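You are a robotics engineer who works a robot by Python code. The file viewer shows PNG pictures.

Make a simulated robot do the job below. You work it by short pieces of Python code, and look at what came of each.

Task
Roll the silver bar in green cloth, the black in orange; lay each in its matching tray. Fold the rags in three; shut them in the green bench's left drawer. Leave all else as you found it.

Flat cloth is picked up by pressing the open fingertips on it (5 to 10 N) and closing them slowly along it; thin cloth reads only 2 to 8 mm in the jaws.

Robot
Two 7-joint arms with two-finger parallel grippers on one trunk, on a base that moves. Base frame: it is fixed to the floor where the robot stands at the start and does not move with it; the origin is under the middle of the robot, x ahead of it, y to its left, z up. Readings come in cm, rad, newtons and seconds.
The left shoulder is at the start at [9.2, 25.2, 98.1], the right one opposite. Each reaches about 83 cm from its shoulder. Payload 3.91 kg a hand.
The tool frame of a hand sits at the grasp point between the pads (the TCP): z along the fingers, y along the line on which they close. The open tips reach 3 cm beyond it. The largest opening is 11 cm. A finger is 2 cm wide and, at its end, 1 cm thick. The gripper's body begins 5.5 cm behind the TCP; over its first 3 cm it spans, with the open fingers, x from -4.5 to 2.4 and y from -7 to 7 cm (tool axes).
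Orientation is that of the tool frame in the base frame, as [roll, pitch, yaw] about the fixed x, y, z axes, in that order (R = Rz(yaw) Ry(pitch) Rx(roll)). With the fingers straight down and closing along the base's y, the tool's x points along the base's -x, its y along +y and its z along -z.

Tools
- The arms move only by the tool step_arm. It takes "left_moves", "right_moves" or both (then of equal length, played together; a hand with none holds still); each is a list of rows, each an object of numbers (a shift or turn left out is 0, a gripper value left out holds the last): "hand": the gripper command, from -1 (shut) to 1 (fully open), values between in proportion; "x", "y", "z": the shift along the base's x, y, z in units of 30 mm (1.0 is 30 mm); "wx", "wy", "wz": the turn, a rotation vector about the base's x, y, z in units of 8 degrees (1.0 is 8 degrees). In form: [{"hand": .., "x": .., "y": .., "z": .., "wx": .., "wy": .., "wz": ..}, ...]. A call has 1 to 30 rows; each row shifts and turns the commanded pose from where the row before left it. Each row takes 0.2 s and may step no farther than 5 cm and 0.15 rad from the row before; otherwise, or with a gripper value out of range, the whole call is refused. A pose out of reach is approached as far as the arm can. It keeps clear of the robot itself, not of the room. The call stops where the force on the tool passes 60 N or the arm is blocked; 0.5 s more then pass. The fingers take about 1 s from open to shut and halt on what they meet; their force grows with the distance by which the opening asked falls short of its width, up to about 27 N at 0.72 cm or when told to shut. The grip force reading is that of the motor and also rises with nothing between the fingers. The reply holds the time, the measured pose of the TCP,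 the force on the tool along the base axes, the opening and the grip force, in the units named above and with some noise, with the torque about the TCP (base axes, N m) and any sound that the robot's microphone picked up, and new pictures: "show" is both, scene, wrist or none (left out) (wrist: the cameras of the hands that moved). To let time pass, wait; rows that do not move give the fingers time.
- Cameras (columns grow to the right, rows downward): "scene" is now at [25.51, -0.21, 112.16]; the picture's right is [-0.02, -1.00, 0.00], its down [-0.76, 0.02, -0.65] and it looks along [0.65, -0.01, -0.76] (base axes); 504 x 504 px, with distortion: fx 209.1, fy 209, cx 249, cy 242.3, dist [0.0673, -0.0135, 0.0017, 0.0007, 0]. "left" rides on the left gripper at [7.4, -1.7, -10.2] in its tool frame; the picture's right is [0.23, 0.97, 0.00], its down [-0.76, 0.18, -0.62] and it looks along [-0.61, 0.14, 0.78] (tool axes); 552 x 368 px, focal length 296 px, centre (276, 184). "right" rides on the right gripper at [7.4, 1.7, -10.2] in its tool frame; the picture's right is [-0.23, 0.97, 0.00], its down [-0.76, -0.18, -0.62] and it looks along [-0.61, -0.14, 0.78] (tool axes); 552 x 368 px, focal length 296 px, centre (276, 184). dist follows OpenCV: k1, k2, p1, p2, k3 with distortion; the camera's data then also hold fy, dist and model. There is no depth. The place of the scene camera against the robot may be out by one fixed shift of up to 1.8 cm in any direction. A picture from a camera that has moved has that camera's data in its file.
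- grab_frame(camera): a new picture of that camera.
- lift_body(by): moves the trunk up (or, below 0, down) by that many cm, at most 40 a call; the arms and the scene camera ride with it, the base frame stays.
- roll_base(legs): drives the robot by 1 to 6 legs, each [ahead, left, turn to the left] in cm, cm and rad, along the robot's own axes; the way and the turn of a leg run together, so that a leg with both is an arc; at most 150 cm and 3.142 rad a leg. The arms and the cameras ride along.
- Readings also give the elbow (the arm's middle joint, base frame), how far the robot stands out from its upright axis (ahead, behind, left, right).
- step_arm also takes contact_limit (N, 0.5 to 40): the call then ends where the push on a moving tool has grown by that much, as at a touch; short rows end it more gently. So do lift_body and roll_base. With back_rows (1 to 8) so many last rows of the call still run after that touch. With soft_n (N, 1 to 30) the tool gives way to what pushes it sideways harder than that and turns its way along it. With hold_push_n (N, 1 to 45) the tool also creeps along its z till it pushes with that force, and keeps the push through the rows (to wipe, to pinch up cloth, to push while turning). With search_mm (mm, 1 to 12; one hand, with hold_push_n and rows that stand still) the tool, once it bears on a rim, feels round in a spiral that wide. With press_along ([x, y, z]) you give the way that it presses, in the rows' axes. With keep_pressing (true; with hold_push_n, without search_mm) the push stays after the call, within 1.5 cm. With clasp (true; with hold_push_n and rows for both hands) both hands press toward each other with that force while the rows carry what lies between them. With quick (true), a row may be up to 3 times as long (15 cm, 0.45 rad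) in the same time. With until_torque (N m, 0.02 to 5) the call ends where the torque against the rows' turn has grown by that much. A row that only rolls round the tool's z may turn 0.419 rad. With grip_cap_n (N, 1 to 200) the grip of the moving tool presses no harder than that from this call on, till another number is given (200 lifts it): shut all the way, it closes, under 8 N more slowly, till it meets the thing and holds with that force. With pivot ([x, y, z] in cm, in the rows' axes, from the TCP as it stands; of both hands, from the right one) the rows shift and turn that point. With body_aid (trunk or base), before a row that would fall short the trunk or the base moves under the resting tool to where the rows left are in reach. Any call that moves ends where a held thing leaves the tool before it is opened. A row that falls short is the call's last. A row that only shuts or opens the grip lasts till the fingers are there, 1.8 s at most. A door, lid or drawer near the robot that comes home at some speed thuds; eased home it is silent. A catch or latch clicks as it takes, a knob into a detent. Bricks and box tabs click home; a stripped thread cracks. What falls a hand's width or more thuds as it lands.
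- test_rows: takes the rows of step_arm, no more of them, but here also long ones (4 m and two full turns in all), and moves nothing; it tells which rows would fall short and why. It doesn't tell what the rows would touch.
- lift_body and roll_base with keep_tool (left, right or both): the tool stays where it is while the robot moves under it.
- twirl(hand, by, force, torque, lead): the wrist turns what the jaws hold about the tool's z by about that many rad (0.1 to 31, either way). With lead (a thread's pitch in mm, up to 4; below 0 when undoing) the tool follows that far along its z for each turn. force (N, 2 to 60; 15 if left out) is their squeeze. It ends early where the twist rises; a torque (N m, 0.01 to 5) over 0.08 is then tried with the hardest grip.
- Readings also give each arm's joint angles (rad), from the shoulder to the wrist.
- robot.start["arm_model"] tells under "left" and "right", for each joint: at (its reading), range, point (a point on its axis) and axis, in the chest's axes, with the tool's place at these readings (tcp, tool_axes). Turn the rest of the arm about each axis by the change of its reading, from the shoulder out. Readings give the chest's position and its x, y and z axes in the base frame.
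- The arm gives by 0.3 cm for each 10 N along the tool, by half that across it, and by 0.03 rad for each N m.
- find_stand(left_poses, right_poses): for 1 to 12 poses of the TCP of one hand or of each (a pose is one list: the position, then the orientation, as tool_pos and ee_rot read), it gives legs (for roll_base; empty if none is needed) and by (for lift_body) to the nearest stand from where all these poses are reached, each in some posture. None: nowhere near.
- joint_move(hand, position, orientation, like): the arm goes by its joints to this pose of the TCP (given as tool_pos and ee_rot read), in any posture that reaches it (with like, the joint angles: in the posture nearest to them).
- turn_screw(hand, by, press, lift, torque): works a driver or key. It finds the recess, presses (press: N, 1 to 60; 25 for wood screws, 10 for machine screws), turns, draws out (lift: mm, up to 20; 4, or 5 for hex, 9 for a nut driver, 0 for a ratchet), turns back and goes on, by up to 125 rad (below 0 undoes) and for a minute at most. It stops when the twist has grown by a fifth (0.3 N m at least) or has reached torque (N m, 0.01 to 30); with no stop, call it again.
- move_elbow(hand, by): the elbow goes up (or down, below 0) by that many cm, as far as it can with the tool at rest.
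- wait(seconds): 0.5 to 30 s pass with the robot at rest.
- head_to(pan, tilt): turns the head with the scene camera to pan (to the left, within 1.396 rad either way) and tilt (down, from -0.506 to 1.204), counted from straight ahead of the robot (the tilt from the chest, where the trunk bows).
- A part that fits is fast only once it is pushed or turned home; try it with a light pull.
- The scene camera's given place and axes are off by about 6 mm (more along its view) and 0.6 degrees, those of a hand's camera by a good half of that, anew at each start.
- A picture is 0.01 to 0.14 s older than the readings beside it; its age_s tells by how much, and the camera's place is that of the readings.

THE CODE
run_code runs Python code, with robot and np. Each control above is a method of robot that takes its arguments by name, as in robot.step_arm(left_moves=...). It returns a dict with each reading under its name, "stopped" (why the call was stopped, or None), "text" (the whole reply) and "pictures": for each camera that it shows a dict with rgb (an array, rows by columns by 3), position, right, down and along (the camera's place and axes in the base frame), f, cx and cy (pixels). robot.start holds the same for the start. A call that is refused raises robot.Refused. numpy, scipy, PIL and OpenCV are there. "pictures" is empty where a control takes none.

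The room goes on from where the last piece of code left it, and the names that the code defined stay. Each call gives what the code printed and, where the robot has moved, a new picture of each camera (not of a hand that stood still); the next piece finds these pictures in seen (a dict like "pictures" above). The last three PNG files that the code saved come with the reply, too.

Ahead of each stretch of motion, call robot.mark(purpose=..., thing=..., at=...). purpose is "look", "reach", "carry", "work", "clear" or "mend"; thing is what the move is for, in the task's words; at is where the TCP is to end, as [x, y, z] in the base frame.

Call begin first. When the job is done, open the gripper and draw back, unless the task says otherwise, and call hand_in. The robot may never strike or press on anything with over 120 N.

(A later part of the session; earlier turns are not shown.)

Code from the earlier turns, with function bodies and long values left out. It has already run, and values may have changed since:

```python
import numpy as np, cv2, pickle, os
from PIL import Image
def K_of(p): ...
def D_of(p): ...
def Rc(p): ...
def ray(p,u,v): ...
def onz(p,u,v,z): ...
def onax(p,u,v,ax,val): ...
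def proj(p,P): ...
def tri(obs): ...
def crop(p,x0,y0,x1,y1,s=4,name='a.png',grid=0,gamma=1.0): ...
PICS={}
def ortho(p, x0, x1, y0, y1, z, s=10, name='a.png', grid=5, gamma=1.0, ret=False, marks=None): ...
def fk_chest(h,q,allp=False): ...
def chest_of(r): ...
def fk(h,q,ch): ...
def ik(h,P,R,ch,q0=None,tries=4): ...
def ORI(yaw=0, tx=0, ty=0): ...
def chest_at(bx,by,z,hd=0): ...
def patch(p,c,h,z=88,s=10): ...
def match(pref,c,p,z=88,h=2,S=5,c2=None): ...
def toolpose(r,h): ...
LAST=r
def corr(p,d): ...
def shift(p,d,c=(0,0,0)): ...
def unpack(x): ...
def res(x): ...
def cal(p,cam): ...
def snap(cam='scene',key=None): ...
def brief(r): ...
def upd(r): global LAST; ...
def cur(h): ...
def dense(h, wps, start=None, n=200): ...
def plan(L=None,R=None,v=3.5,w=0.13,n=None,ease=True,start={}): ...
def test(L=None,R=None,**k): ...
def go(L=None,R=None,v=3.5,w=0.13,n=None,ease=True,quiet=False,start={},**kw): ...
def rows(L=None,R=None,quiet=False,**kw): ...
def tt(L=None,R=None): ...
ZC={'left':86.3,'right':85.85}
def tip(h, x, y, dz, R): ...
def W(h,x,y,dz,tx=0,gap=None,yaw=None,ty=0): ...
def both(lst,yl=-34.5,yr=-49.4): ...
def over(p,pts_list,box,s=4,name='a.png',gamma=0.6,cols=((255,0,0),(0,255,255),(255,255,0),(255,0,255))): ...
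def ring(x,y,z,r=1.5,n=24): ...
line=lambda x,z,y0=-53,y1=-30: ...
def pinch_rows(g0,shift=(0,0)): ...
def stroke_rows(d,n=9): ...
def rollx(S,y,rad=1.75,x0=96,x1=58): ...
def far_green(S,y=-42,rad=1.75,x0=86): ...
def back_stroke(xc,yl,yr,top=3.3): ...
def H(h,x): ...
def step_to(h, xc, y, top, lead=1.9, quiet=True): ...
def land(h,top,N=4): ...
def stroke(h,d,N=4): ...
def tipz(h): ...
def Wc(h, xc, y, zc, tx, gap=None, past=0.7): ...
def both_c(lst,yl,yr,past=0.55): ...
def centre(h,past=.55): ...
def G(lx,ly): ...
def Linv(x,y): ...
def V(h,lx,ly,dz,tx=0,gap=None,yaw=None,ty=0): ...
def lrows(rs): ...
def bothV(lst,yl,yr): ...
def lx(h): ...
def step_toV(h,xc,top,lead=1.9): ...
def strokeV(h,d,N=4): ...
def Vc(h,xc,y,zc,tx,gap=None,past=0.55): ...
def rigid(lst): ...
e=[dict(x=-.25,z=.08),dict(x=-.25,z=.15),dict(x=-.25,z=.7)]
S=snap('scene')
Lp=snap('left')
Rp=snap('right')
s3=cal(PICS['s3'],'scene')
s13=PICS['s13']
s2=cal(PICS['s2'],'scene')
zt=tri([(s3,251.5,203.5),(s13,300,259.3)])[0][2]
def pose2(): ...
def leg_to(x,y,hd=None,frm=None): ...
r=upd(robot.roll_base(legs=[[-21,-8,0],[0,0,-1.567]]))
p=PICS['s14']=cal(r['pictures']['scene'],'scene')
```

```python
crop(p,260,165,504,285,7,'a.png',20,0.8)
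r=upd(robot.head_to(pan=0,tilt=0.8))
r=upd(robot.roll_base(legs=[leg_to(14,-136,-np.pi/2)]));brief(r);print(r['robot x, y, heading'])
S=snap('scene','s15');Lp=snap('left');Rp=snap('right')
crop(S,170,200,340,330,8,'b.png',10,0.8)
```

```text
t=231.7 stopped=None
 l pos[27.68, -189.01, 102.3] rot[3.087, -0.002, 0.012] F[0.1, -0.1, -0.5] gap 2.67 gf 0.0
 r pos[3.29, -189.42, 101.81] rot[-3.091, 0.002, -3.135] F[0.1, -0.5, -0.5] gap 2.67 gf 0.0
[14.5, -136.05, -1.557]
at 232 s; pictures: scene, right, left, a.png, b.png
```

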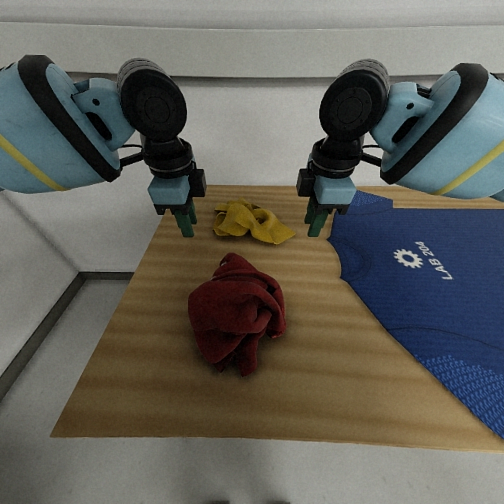

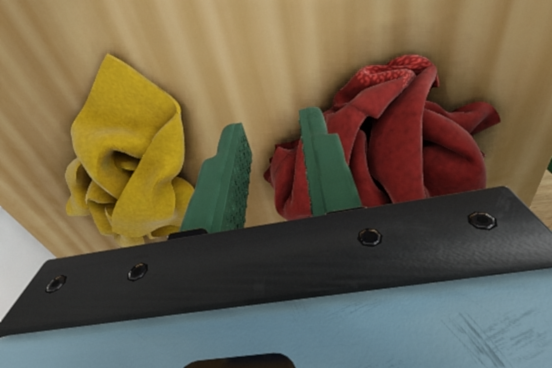

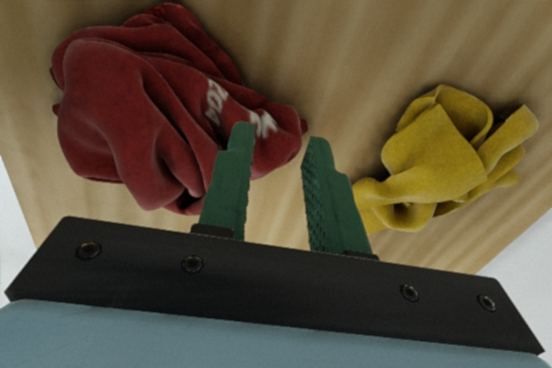

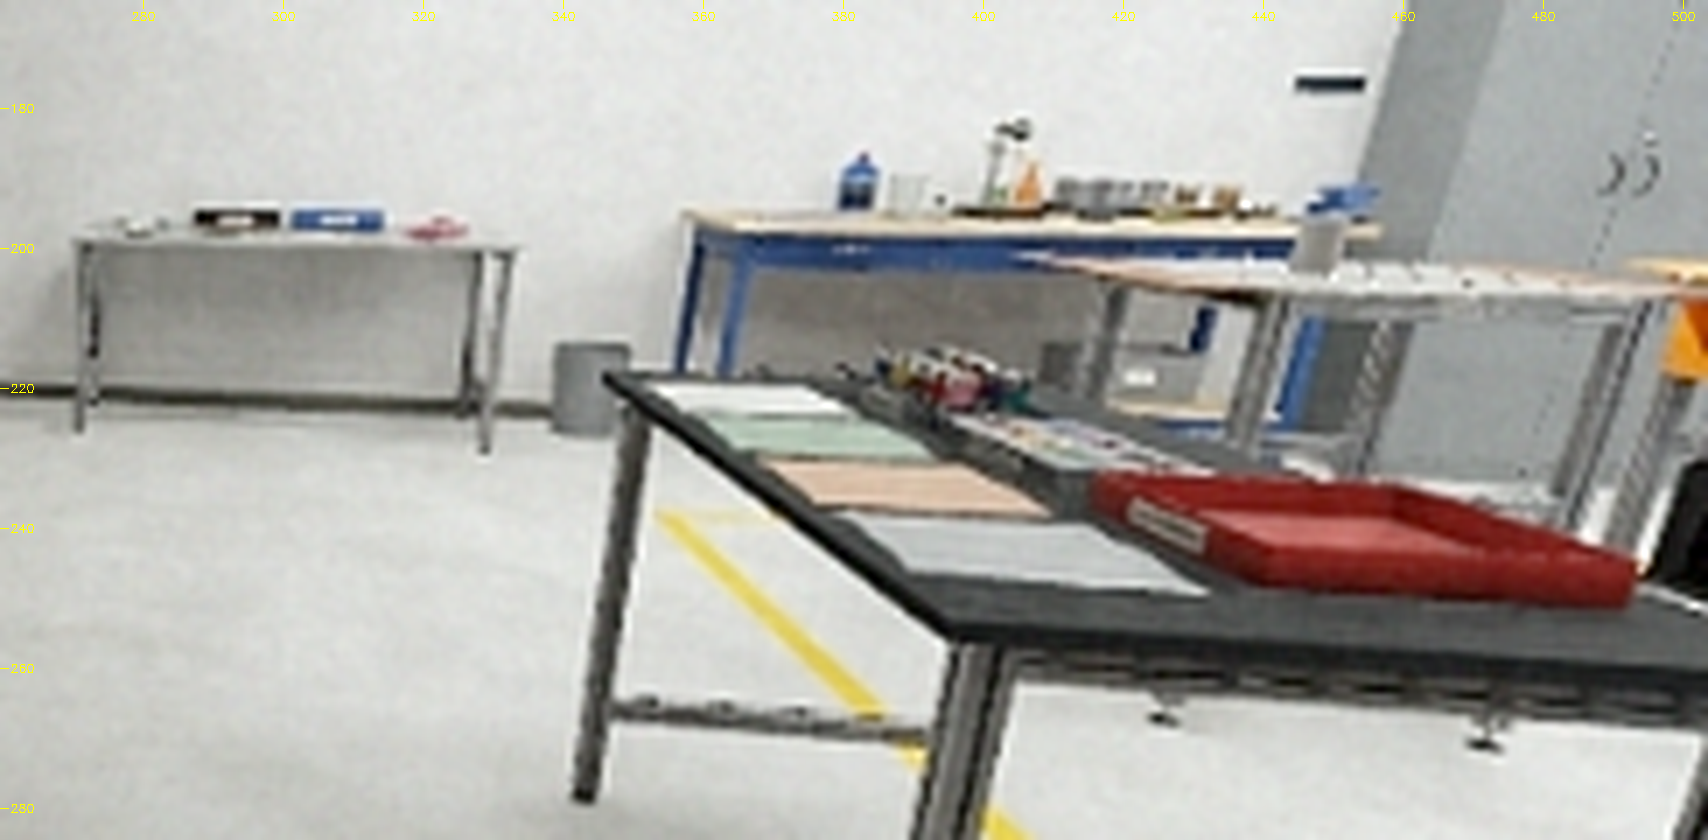

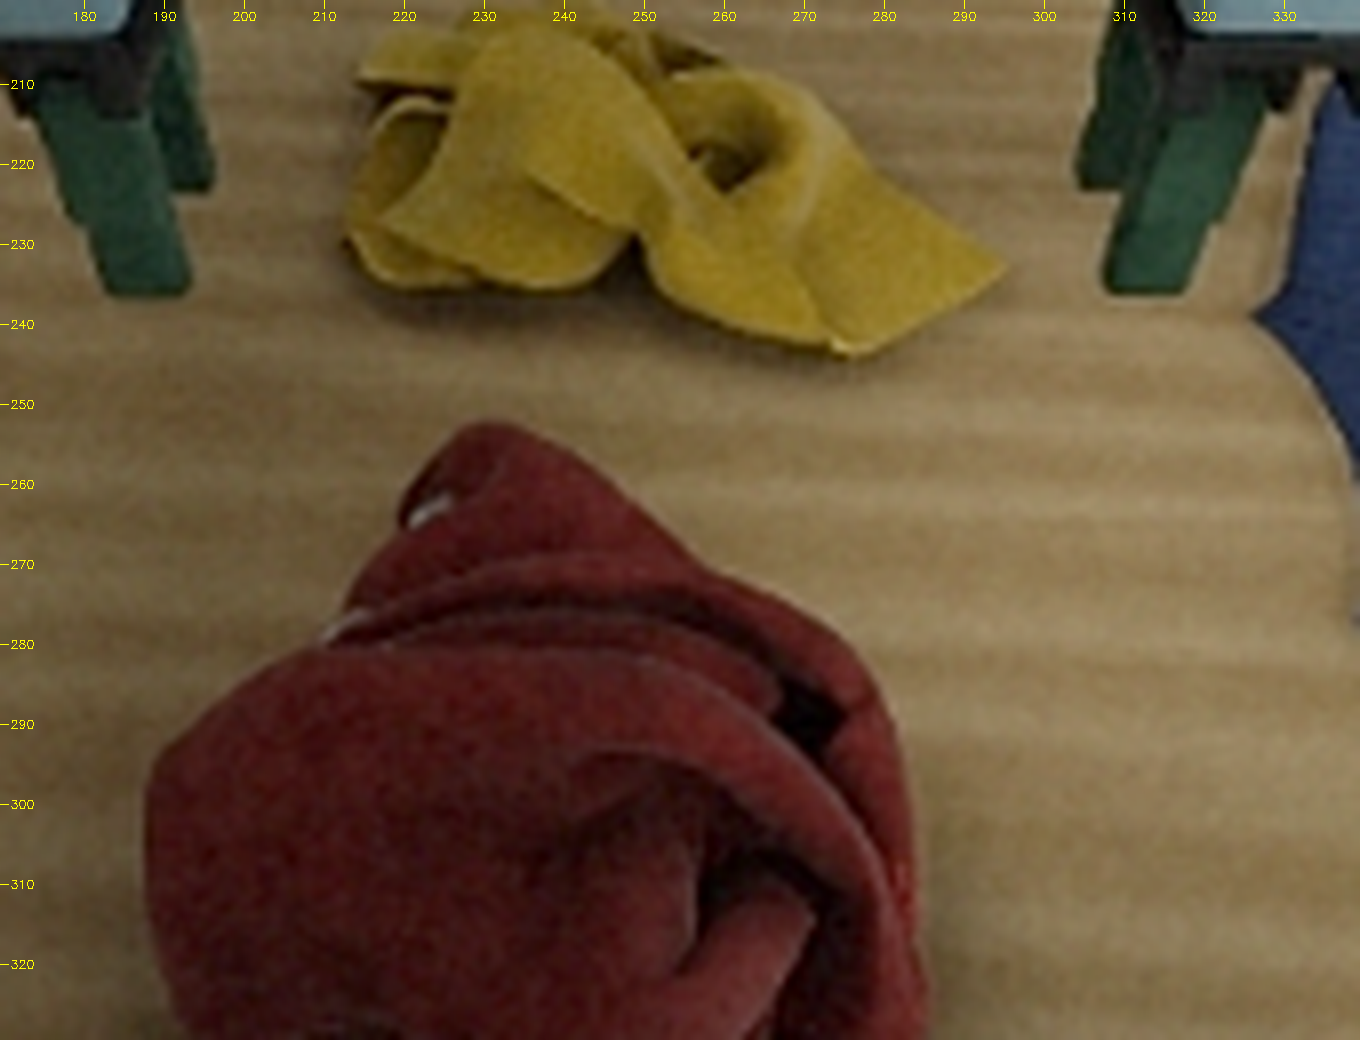

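```python
PICS['l15']=Lp;PICS['r15']=Rp
crop(Rp,40,40,220,260,5,'a.png',20,0.9);crop(Lp,340,70,552,250,5,'b.png',20,0.8)
crop(PICS['l2'],220,70,530,260,5,'c.png',20,0.8)
```

```text
at 232 s; pictures: a.png, b.png, c.png
```

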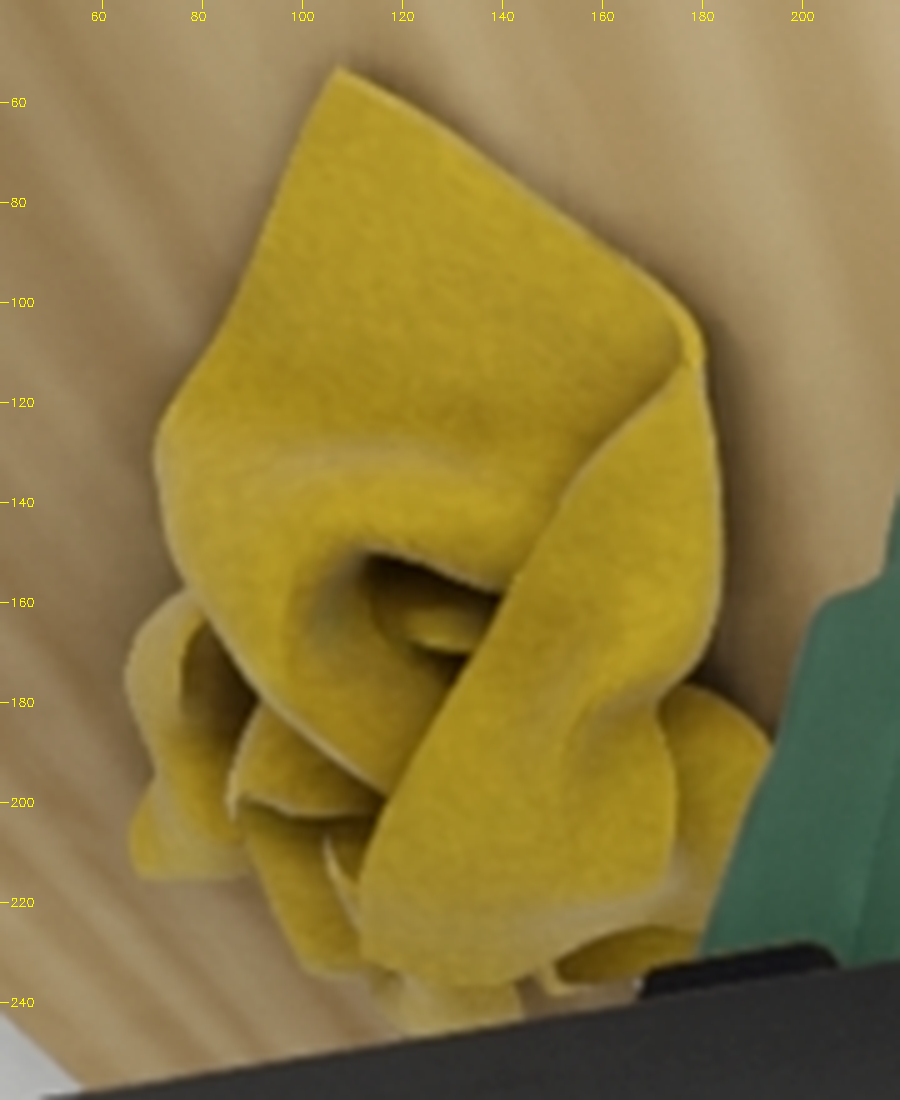

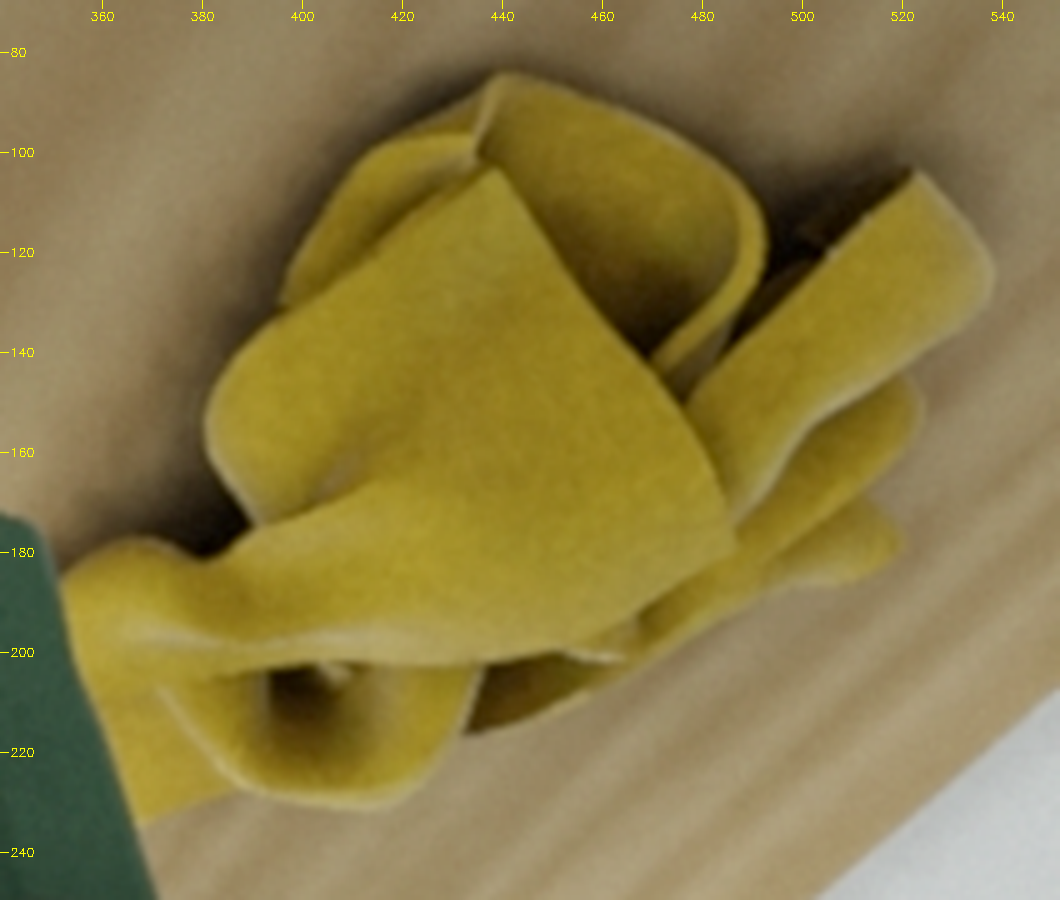

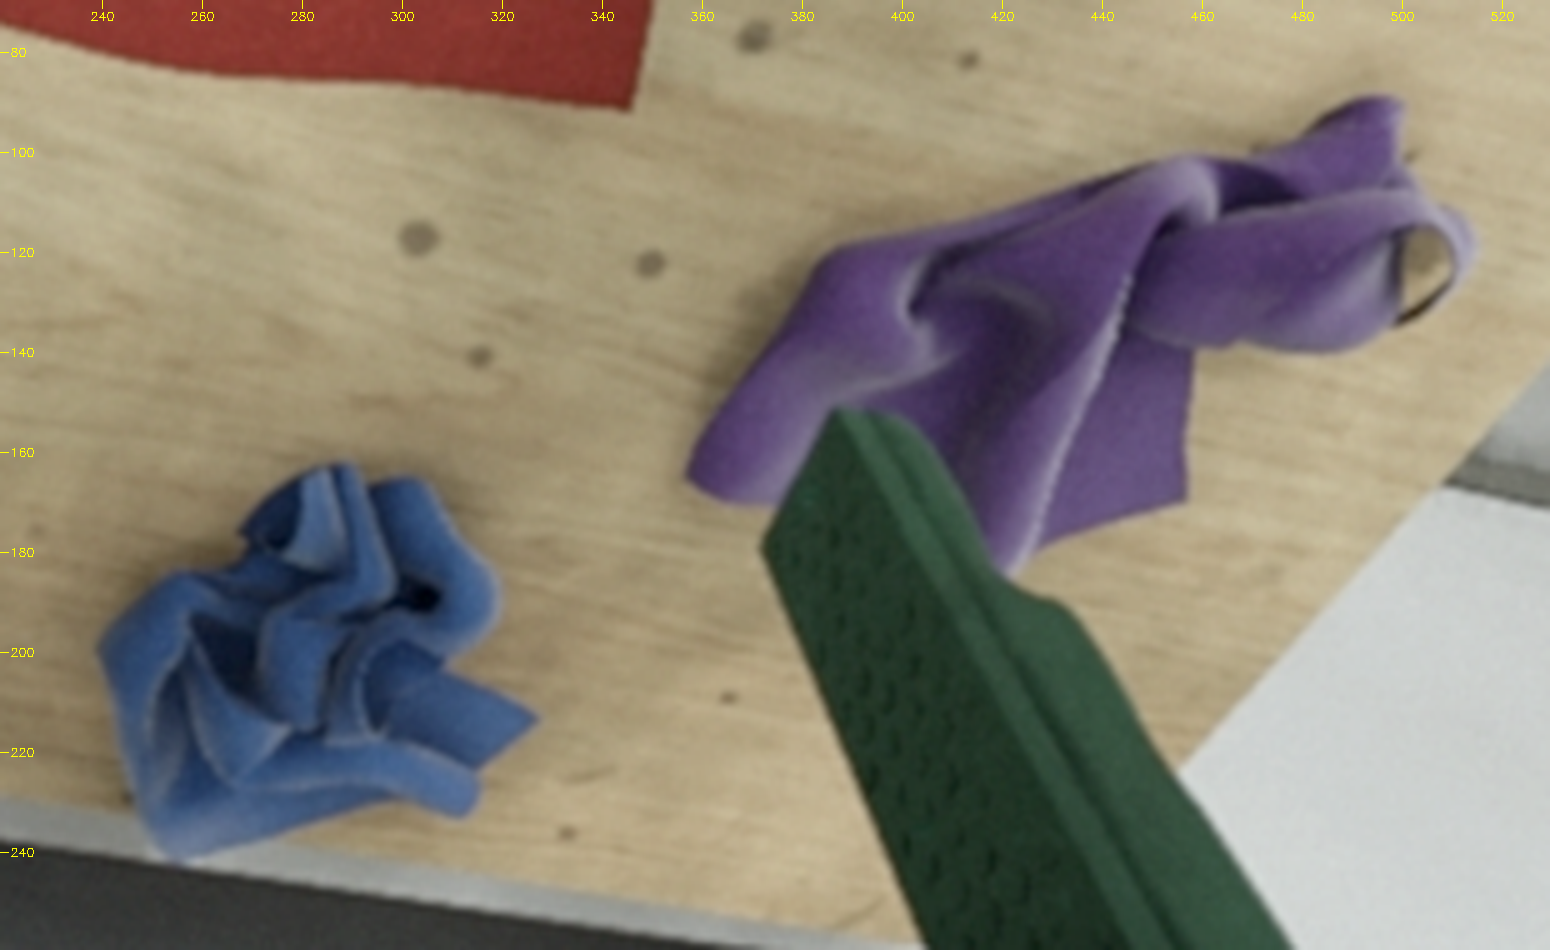

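```python
def poly(pts,n=200):
    pts=np.array(pts,float);d=np.r_[0,np.cumsum(np.linalg.norm(np.diff(pts,axis=0),axis=1))];u=np.linspace(0,d[-1],n)
    return np.stack([np.interp(u,d,pts[:,0]),np.interp(u,d,pts[:,1])],1)
def best(pa,uv,pb,pl):
    o=[]
    for q in pl:
        X,e=tri([(pa,*uv),(pb,*q)]);o.append((np.abs(e).sum(),X,q))
    return min(o,key=lambda t:t[0])
A_=tri([(S,295.5,232.5),(Rp,107,53)]);Fo=tri([(S,275,243),(Rp,179,108)]);B_=tri([(S,217,227),(Lp,438,103)])
print(A_,Fo,B_)
crop(S,205,192,305,252,15,'a.png',10,0.7)
Spl=poly([(273,242),(268,233),(258,222),(248,209),(240,203),(233,201.5)],80)
Lpl=poly([(355,205),(375,207),(400,203),(435,203),(465,192),(487,178)],80)
for uv in ((168,122),(158,133),(145,155),(130,180),(116,210),(112,230)):
    print(uv,best(Rp,uv,S,Spl),best(Rp,uv,Lp,Lpl))
Spl2=poly([(233,201.5),(229,205),(226,215),(222,221),(217,227)],60)
for uv in ((487,178),(480,153),(460,130)): print(uv,best(Lp,uv,S,Spl2))
```

```text
(array([   0.38, -206.73,   82.16]), [array([0., 0.]), array([-0.1,  0. ])]) (array([   7.23, -202.2 ,   81.97]), [array([-0.1, -0.1]), array([ 0.2, -0.3])]) (array([  25.98, -209.89,   81.08]), [array([-0.3,  0.6]), array([1.1, 1.6])])
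(168, 122) (np.float64(0.8), array([   8.42, -203.97,   82.31]), array([270.83, 238.1 ])) (np.float64(17.299999999999997), array([   9.32, -205.85,   80.76]), array([355., 205.]))
(158, 133) (np.float64(0.7999999999999999), array([   9.24, -205.42,   83.03]), array([267.93, 232.92])) (np.float64(0.2), array([   9.81, -206.21,   81.71]), array([355., 205.]))
(145, 155) (np.float64(0.7999999999999999), array([  11.24, -207.78,   83.89]), array([261.43, 225.77])) (np.float64(0.7000000000000001), array([  11.46, -208.11,   83.41]), array([375.92, 206.85]))
(130, 180) (np.float64(0.8999999999999999), array([  13.5 , -210.48,   85.14]), array([254.31, 217.2 ])) (np.float64(0.30000000000000004), array([  13.81, -210.88,   84.59]), array([405.4, 203. ]))
(116, 210) (np.float64(0.30000000000000004), array([  16.18, -213.01,   87.06]), array([246.17, 207.62])) (np.float64(0.6), array([  16.56, -213.48,   86.54]), array([441.77, 200.52]))
(112, 230) (np.float64(0.2), array([  18.87, -214.98,   87.6 ]), array([238.09, 202.59])) (np.float64(0.2), array([  19.74, -216.03,   86.65]), array([476.65, 184.59]))
(487, 178) (np.float64(0.2), array([  20.93, -216.41,   86.77]), array([232.21, 202.19]))
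(480, 153) (np.float64(0.7), array([  22.56, -216.04,   84.19]), array([227.83, 208.9 ]))
(460, 130) (np.float64(0.30000000000000004), array([  23.92, -213.67,   81.95]), array([223.74, 218.38]))
at 232 s; pictures: a.png
```

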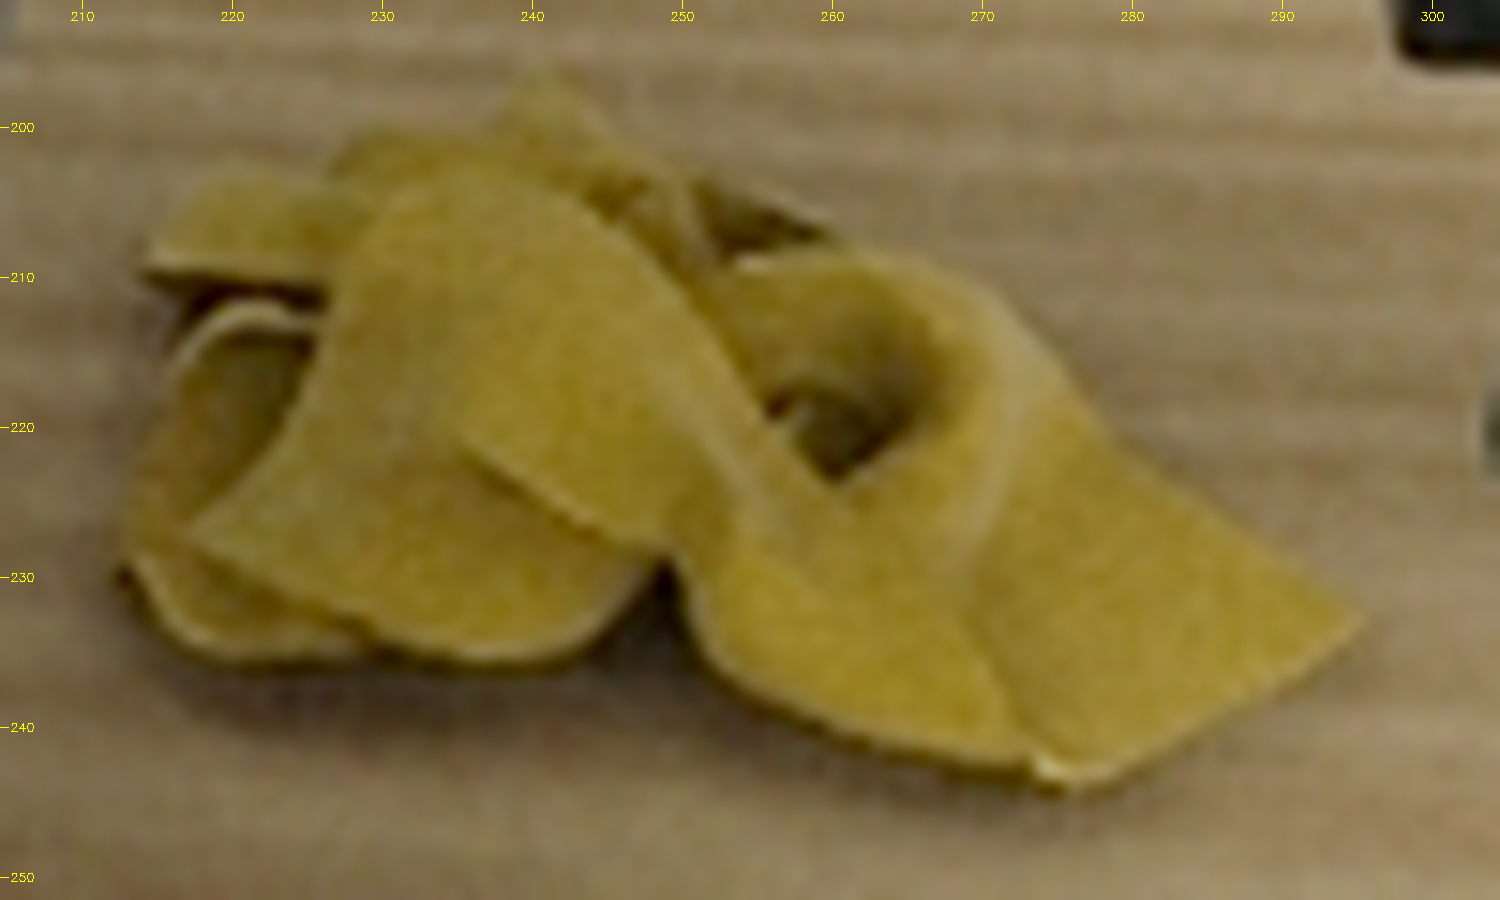

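```python
robot.mark(purpose="reach",thing="red rag",at=[88,-19,102])
p0=pose2();l1=[-55,0,0];p1=p0+np.array([-55*np.cos(p0[2]),-55*np.sin(p0[2]),0]);l2=[0,0,float(-p0[2])];p1[2]=0
l3=leg_to(35,-7,0,p1);print(l1,l2,l3)
r=upd(robot.roll_base(legs=[l1,l2,l3]));brief(r);print(r['robot x, y, heading'])
S=snap('scene','s16');Lp=snap('left','l16');Rp=snap('right','r16')
ortho(S,54,130,-40,36,86.25,14,'c.png',5,0.8)
```

```text
[-55, 0, 0] [0, 0, 1.557] [21.258773902520225, 74.05523422938458, 0.0]
t=245.1 stopped=None
 l pos[86.24, 4.67, 102.33] rot[3.088, -0.001, 1.588] F[0.1, -0.7, 0.1] gap 2.67 gf 0.1
 r pos[86.75, -19.74, 101.84] rot[-3.091, 0.002, -1.558] F[0.2, 0.0, -0.5] gap 2.67 gf 0.1
[33.64, -9.05, 0.013]
at 245 s; pictures: scene, right, left, c.png
```

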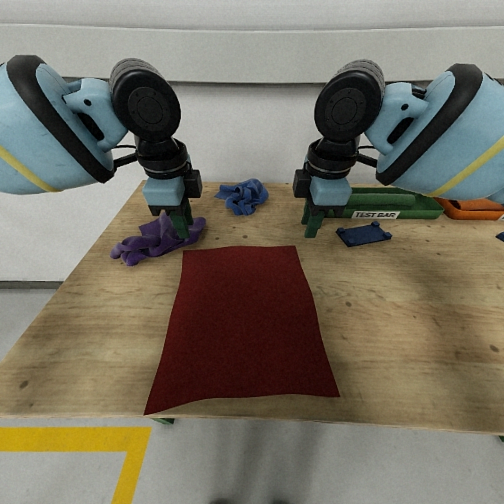

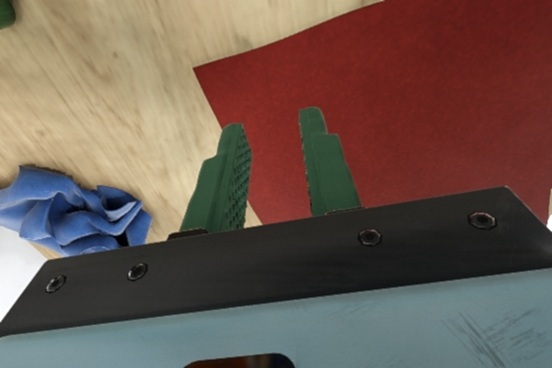

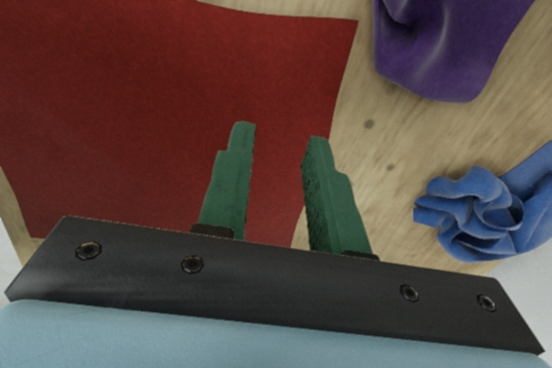

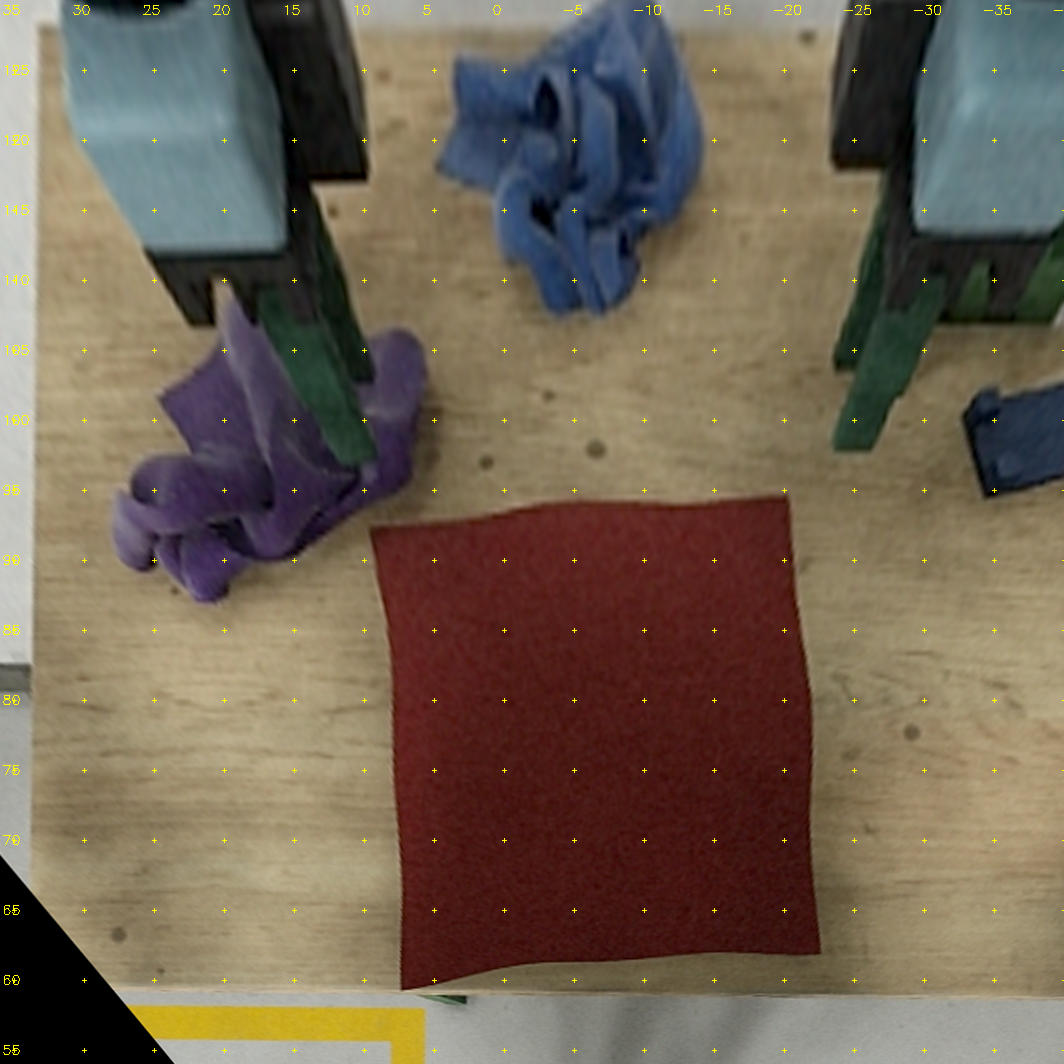

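```python
crop(Lp,330,0,552,270,5,'a.png',20,0.7);crop(Rp,0,140,170,270,7,'b.png',20,0.8)
for k,pts in (('l16',[(470,40),(480,210)]),('r15',[(130,110)]),('l15',[(440,160)])):
    for uv in pts:print(k,np.linalg.norm(onz(PICS[k],*uv,89 if k=='l16' else 83)-PICS[k]['position']))
```

```text
l16 28.690505213951646
l16 41.425831683685594
r15 36.457777203980164
l15 42.068202589609
at 245 s; pictures: a.png, b.png
```

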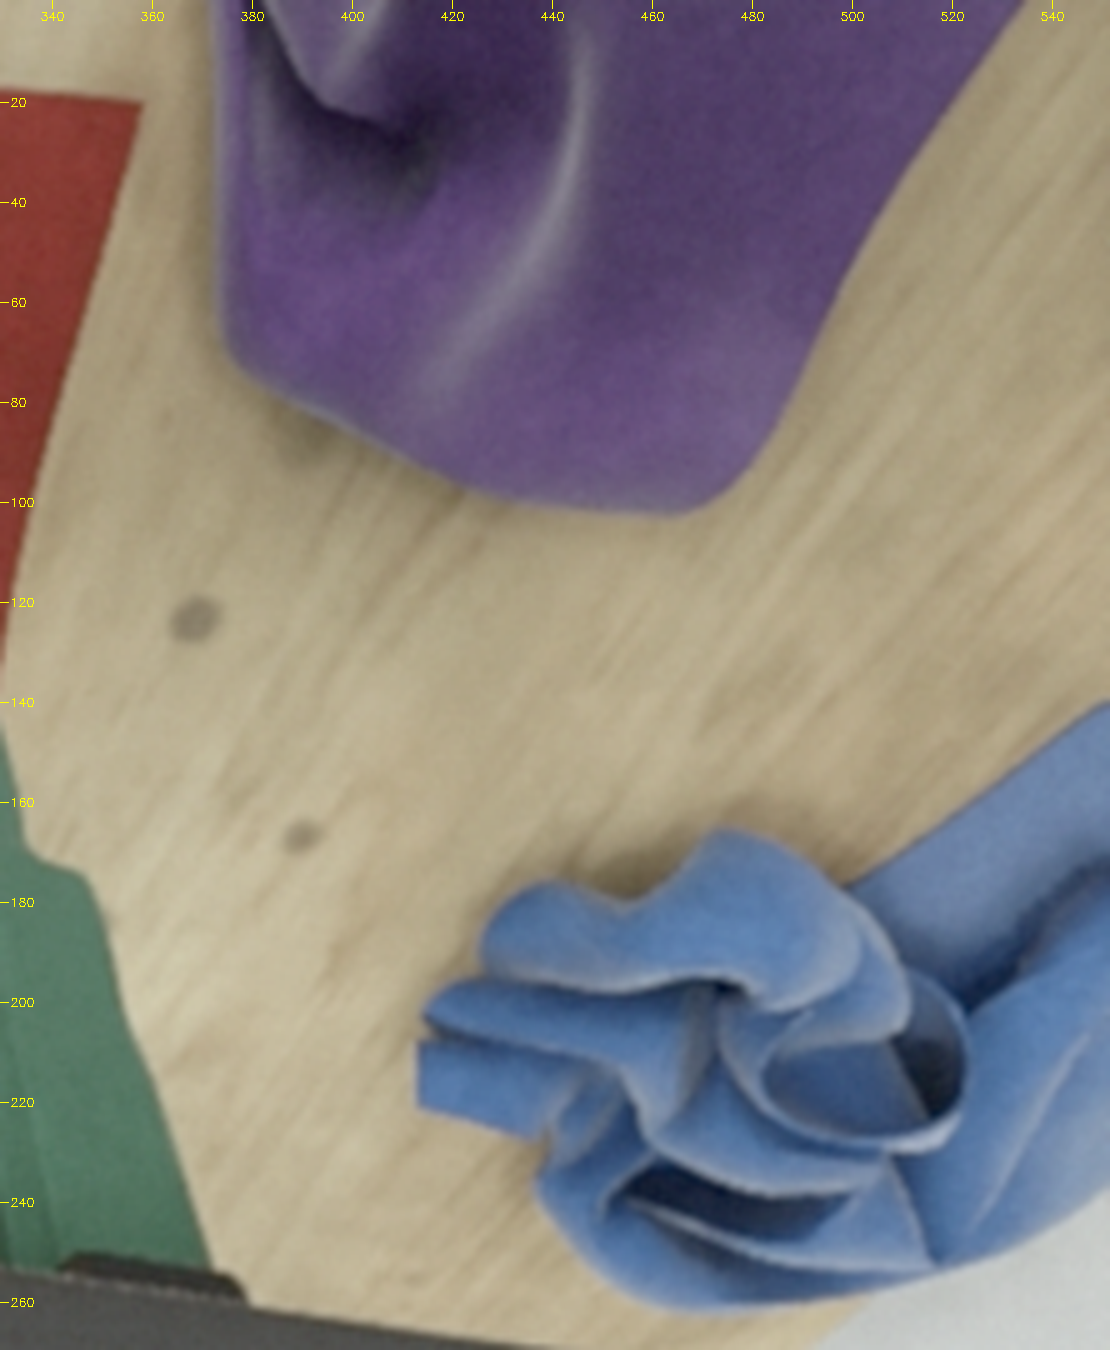

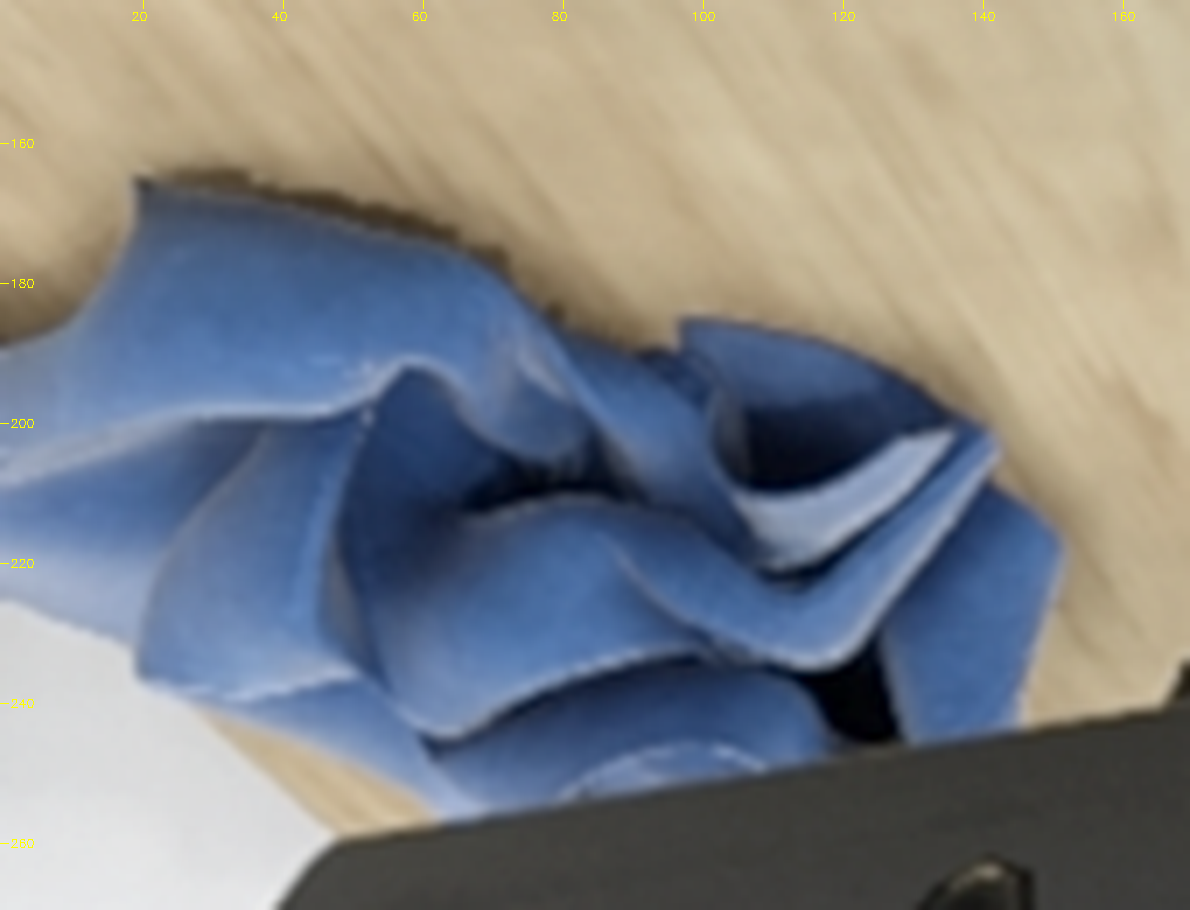

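```python
FR=dict(o=np.array([77.2,-6.5]),a=4.4)
robot.mark(purpose="reach",thing="red rag",at=[*G(-14.2,-10.5),88.8])
Lw=[V('left',-9,10.8,7,0),V('left',-14.3,10.5,3,0),V('left',-14.6,10.5,.6,0,2.6)]
Rw=[V('right',-9,-11,7,0),V('right',-13.9,-10.5,3,0),V('right',-14.2,-10.5,.6,0,2.6)]
def lortho(p,x0,x1,y0,y1,z,s=20,name='a.png',grid=2,gamma=.7,marks=None):
    a=np.radians(FR['a']);q=shift(p,np.array([-FR['o'][0],-FR['o'][1],0,0,0,0]));q=shift(q,np.array([0,0,0,0,0,-a]))
    return ortho(q,x0,x1,y0,y1,z,s,name,grid,gamma,ret=name is None,marks=marks)
def duo(Lp,Rp,x0,x1,yw=9,yc=10.5,name='a.png',s=45,gamma=.7):
    Image.fromarray(np.hstack([lortho(Lp,x0,x1,yc-yw+3,yc+yw-2,ZC['left'],s,None,1,gamma),lortho(Rp,x0,x1,-yc-yw+2,-yc+yw-3,ZC['right'],s,None,1,gamma)])).save(name)
if 'every row' in tt(Lw,Rw):
    r=go(L=Lw,R=Rw,v=3)
    Lp=snap('left');Rp=snap('right');duo(Lp,Rp,-21,-7)
```

```text
7 rows: every row is in reach
t=247.9 stopped=None
 l pos[61.82, 2.95, 89.85] rot[3.14, -0.004, 1.646] F[0.1, 0.0, 0.1] gap 2.67 gf 0.0
 r pos[63.84, -17.92, 89.43] rot[3.14, 0.002, -1.494] F[0.3, 0.1, -0.2] gap 2.67 gf 0.1
  left joints allow a turn about the tool's z of: [3.316, -2.618]
  right joints allow a turn about the tool's z of: [2.793, -3.142]
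at 248 s; pictures: scene, right, left, a.png
```

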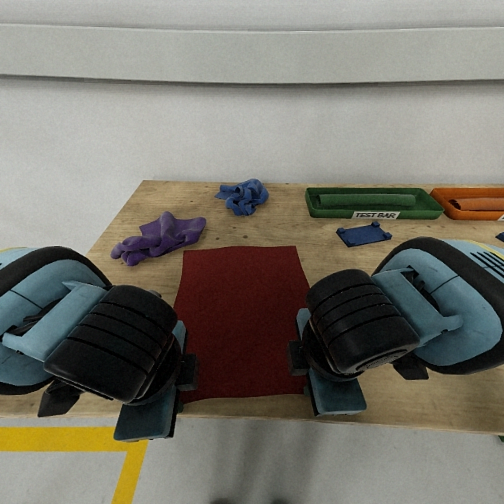

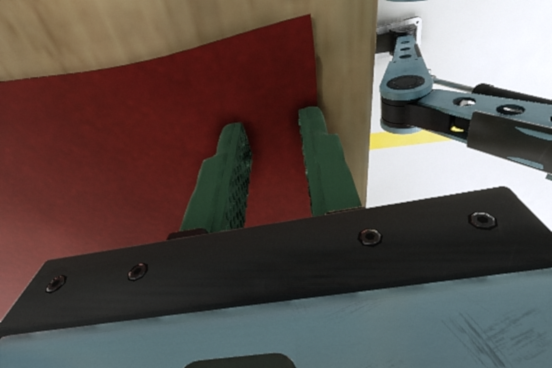

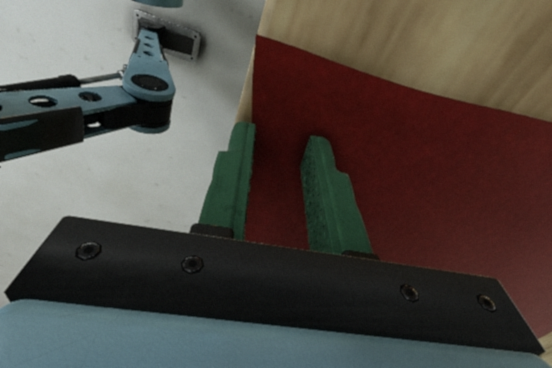

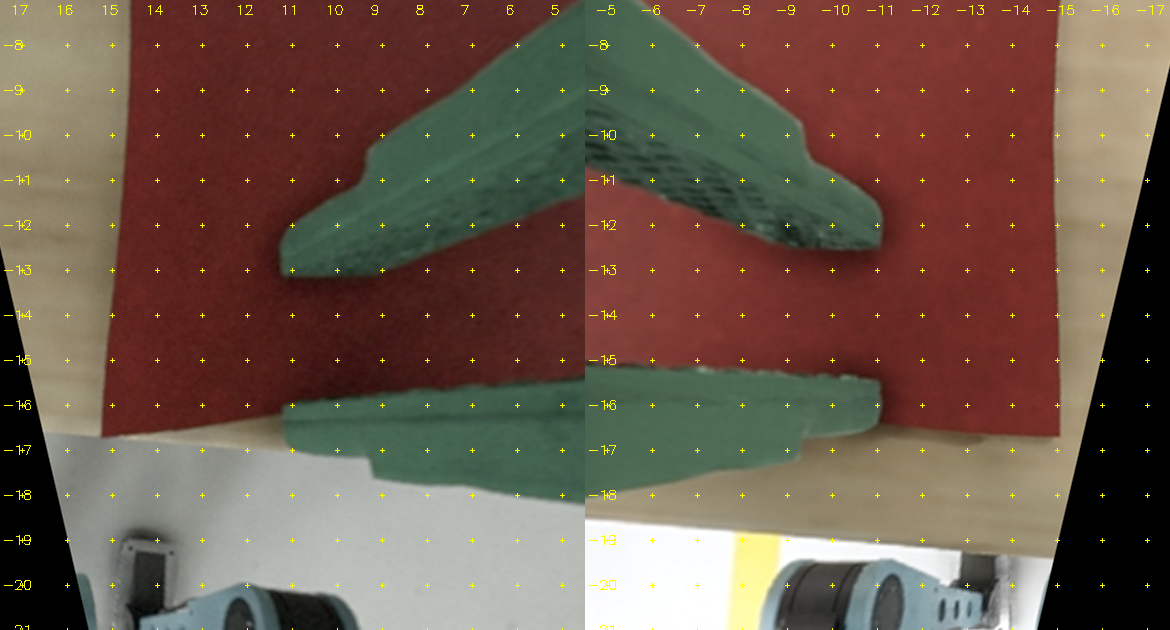

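```python
robot.mark(purpose="work",thing="red rag",at=[*G(-13.4,-10.5),88.8])
pl=lrows([dict(x=.4,z=-.15),dict(z=-.3),{}]+pinch_rows(2.6,(1.1,0)));pr=lrows([dict(x=-.35,z=-.15),dict(z=-.3),{}]+pinch_rows(2.6,(1.1,0)))
r=rows(L=pl,R=pr,hold_push_n=6)
Lp=snap('left');Rp=snap('right');duo(Lp,Rp,-21,-7);print(lx('left'),lx('right'))
```

```text
t=250.3 stopped=None
 l pos[63.28, 3.03, 89.3] rot[-3.14, 0.0, 1.648] F[-1.7, 0.0, 5.7] gap 0.00 gf 15.8
 r pos[64.52, -17.91, 88.95] rot[3.138, 0.004, -1.499] F[-1.3, 0.3, 5.4] gap 0.00 gf 21.6
  left joints allow a turn about the tool's z of: [3.316, -2.793]
  right joints allow a turn about the tool's z of: [2.967, -3.142]
-13.14784197295015 -13.517993009164357
at 250 s; pictures: scene, right, left, a.png
```

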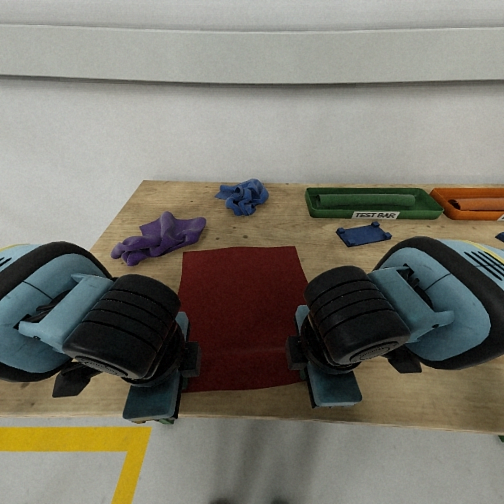

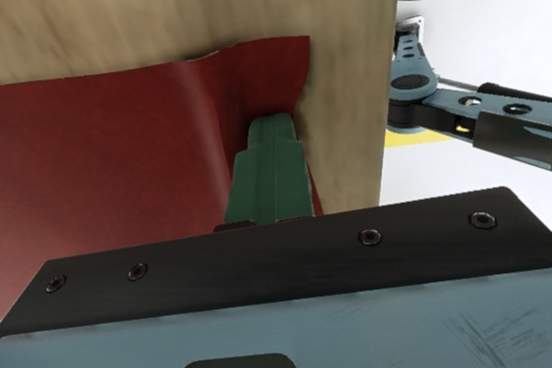

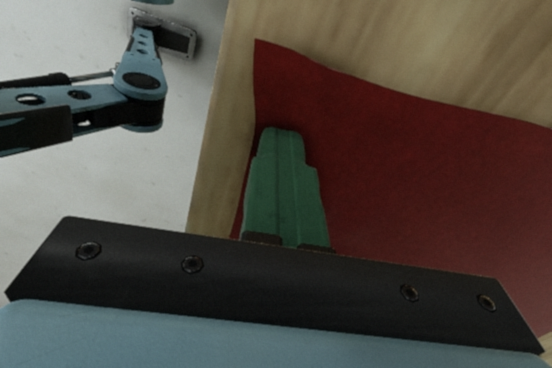

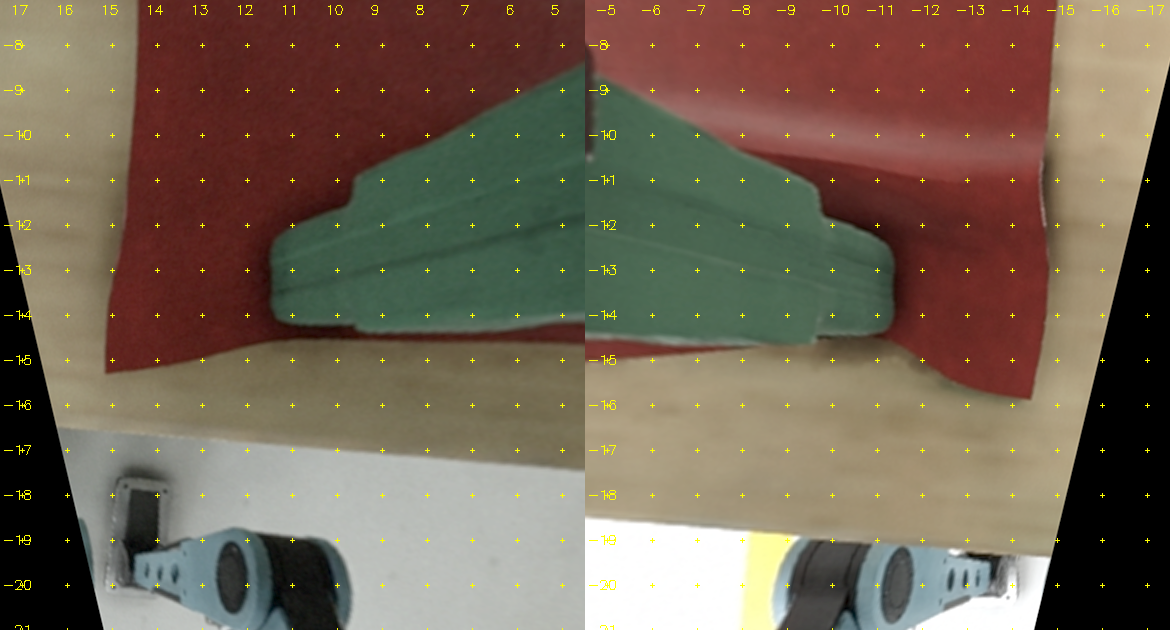

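```python
robot.mark(purpose="mend",thing="red rag",at=[*G(-10.5,-10.5),88.9])
r=go(L=[V('left',-12.8,10.5,.9,0,2),V('left',-11.6,10.5,.9,0,4.4),V('left',-11.6,10.5,.35,0,4.4)],R=[V('right',-13,-10.5,1.0,0,2),V('right',-11.7,-10.5,1.1,0,4.4),V('right',-11.7,-10.5,.45,0,4.4)],v=.8,quiet=True)
def pinch2(g0,shift=0,step=.4):
    gs=list(np.arange(g0-step,1.25,-step))+[0];n=len(gs)
    return [{},{},{}]+[dict(gap=float(g),x=shift/n if i else 0) for i,g in enumerate(gs)]+[dict(x=shift/n),{},{}]
pr=lrows([dict(z=-.2)]+pinch2(4.4,1.2))
r=rows(L=pr,R=pr,hold_push_n=8)
Lp=snap('left');Rp=snap('right');duo(Lp,Rp,-19,-5);print(lx('left'),lx('right'))
```

```text
t=255.4 stopped=None
 l pos[65.97, 3.16, 89.29] rot[-3.139, 0.0, 1.646] F[-1.8, -0.1, 7.3] gap 0.24 gf 26.6
 r pos[67.52, -17.76, 88.92] rot[-3.14, -0.002, -1.492] F[-2.2, -0.3, 9.6] gap 0.19 gf 27.2
  left joints allow a turn about the tool's z of: [3.142, -2.793]
  right joints allow a turn about the tool's z of: [2.967, -3.142]
-10.45579659580325 -10.515326898264572
at 255 s; pictures: scene, right, left, a.png
```

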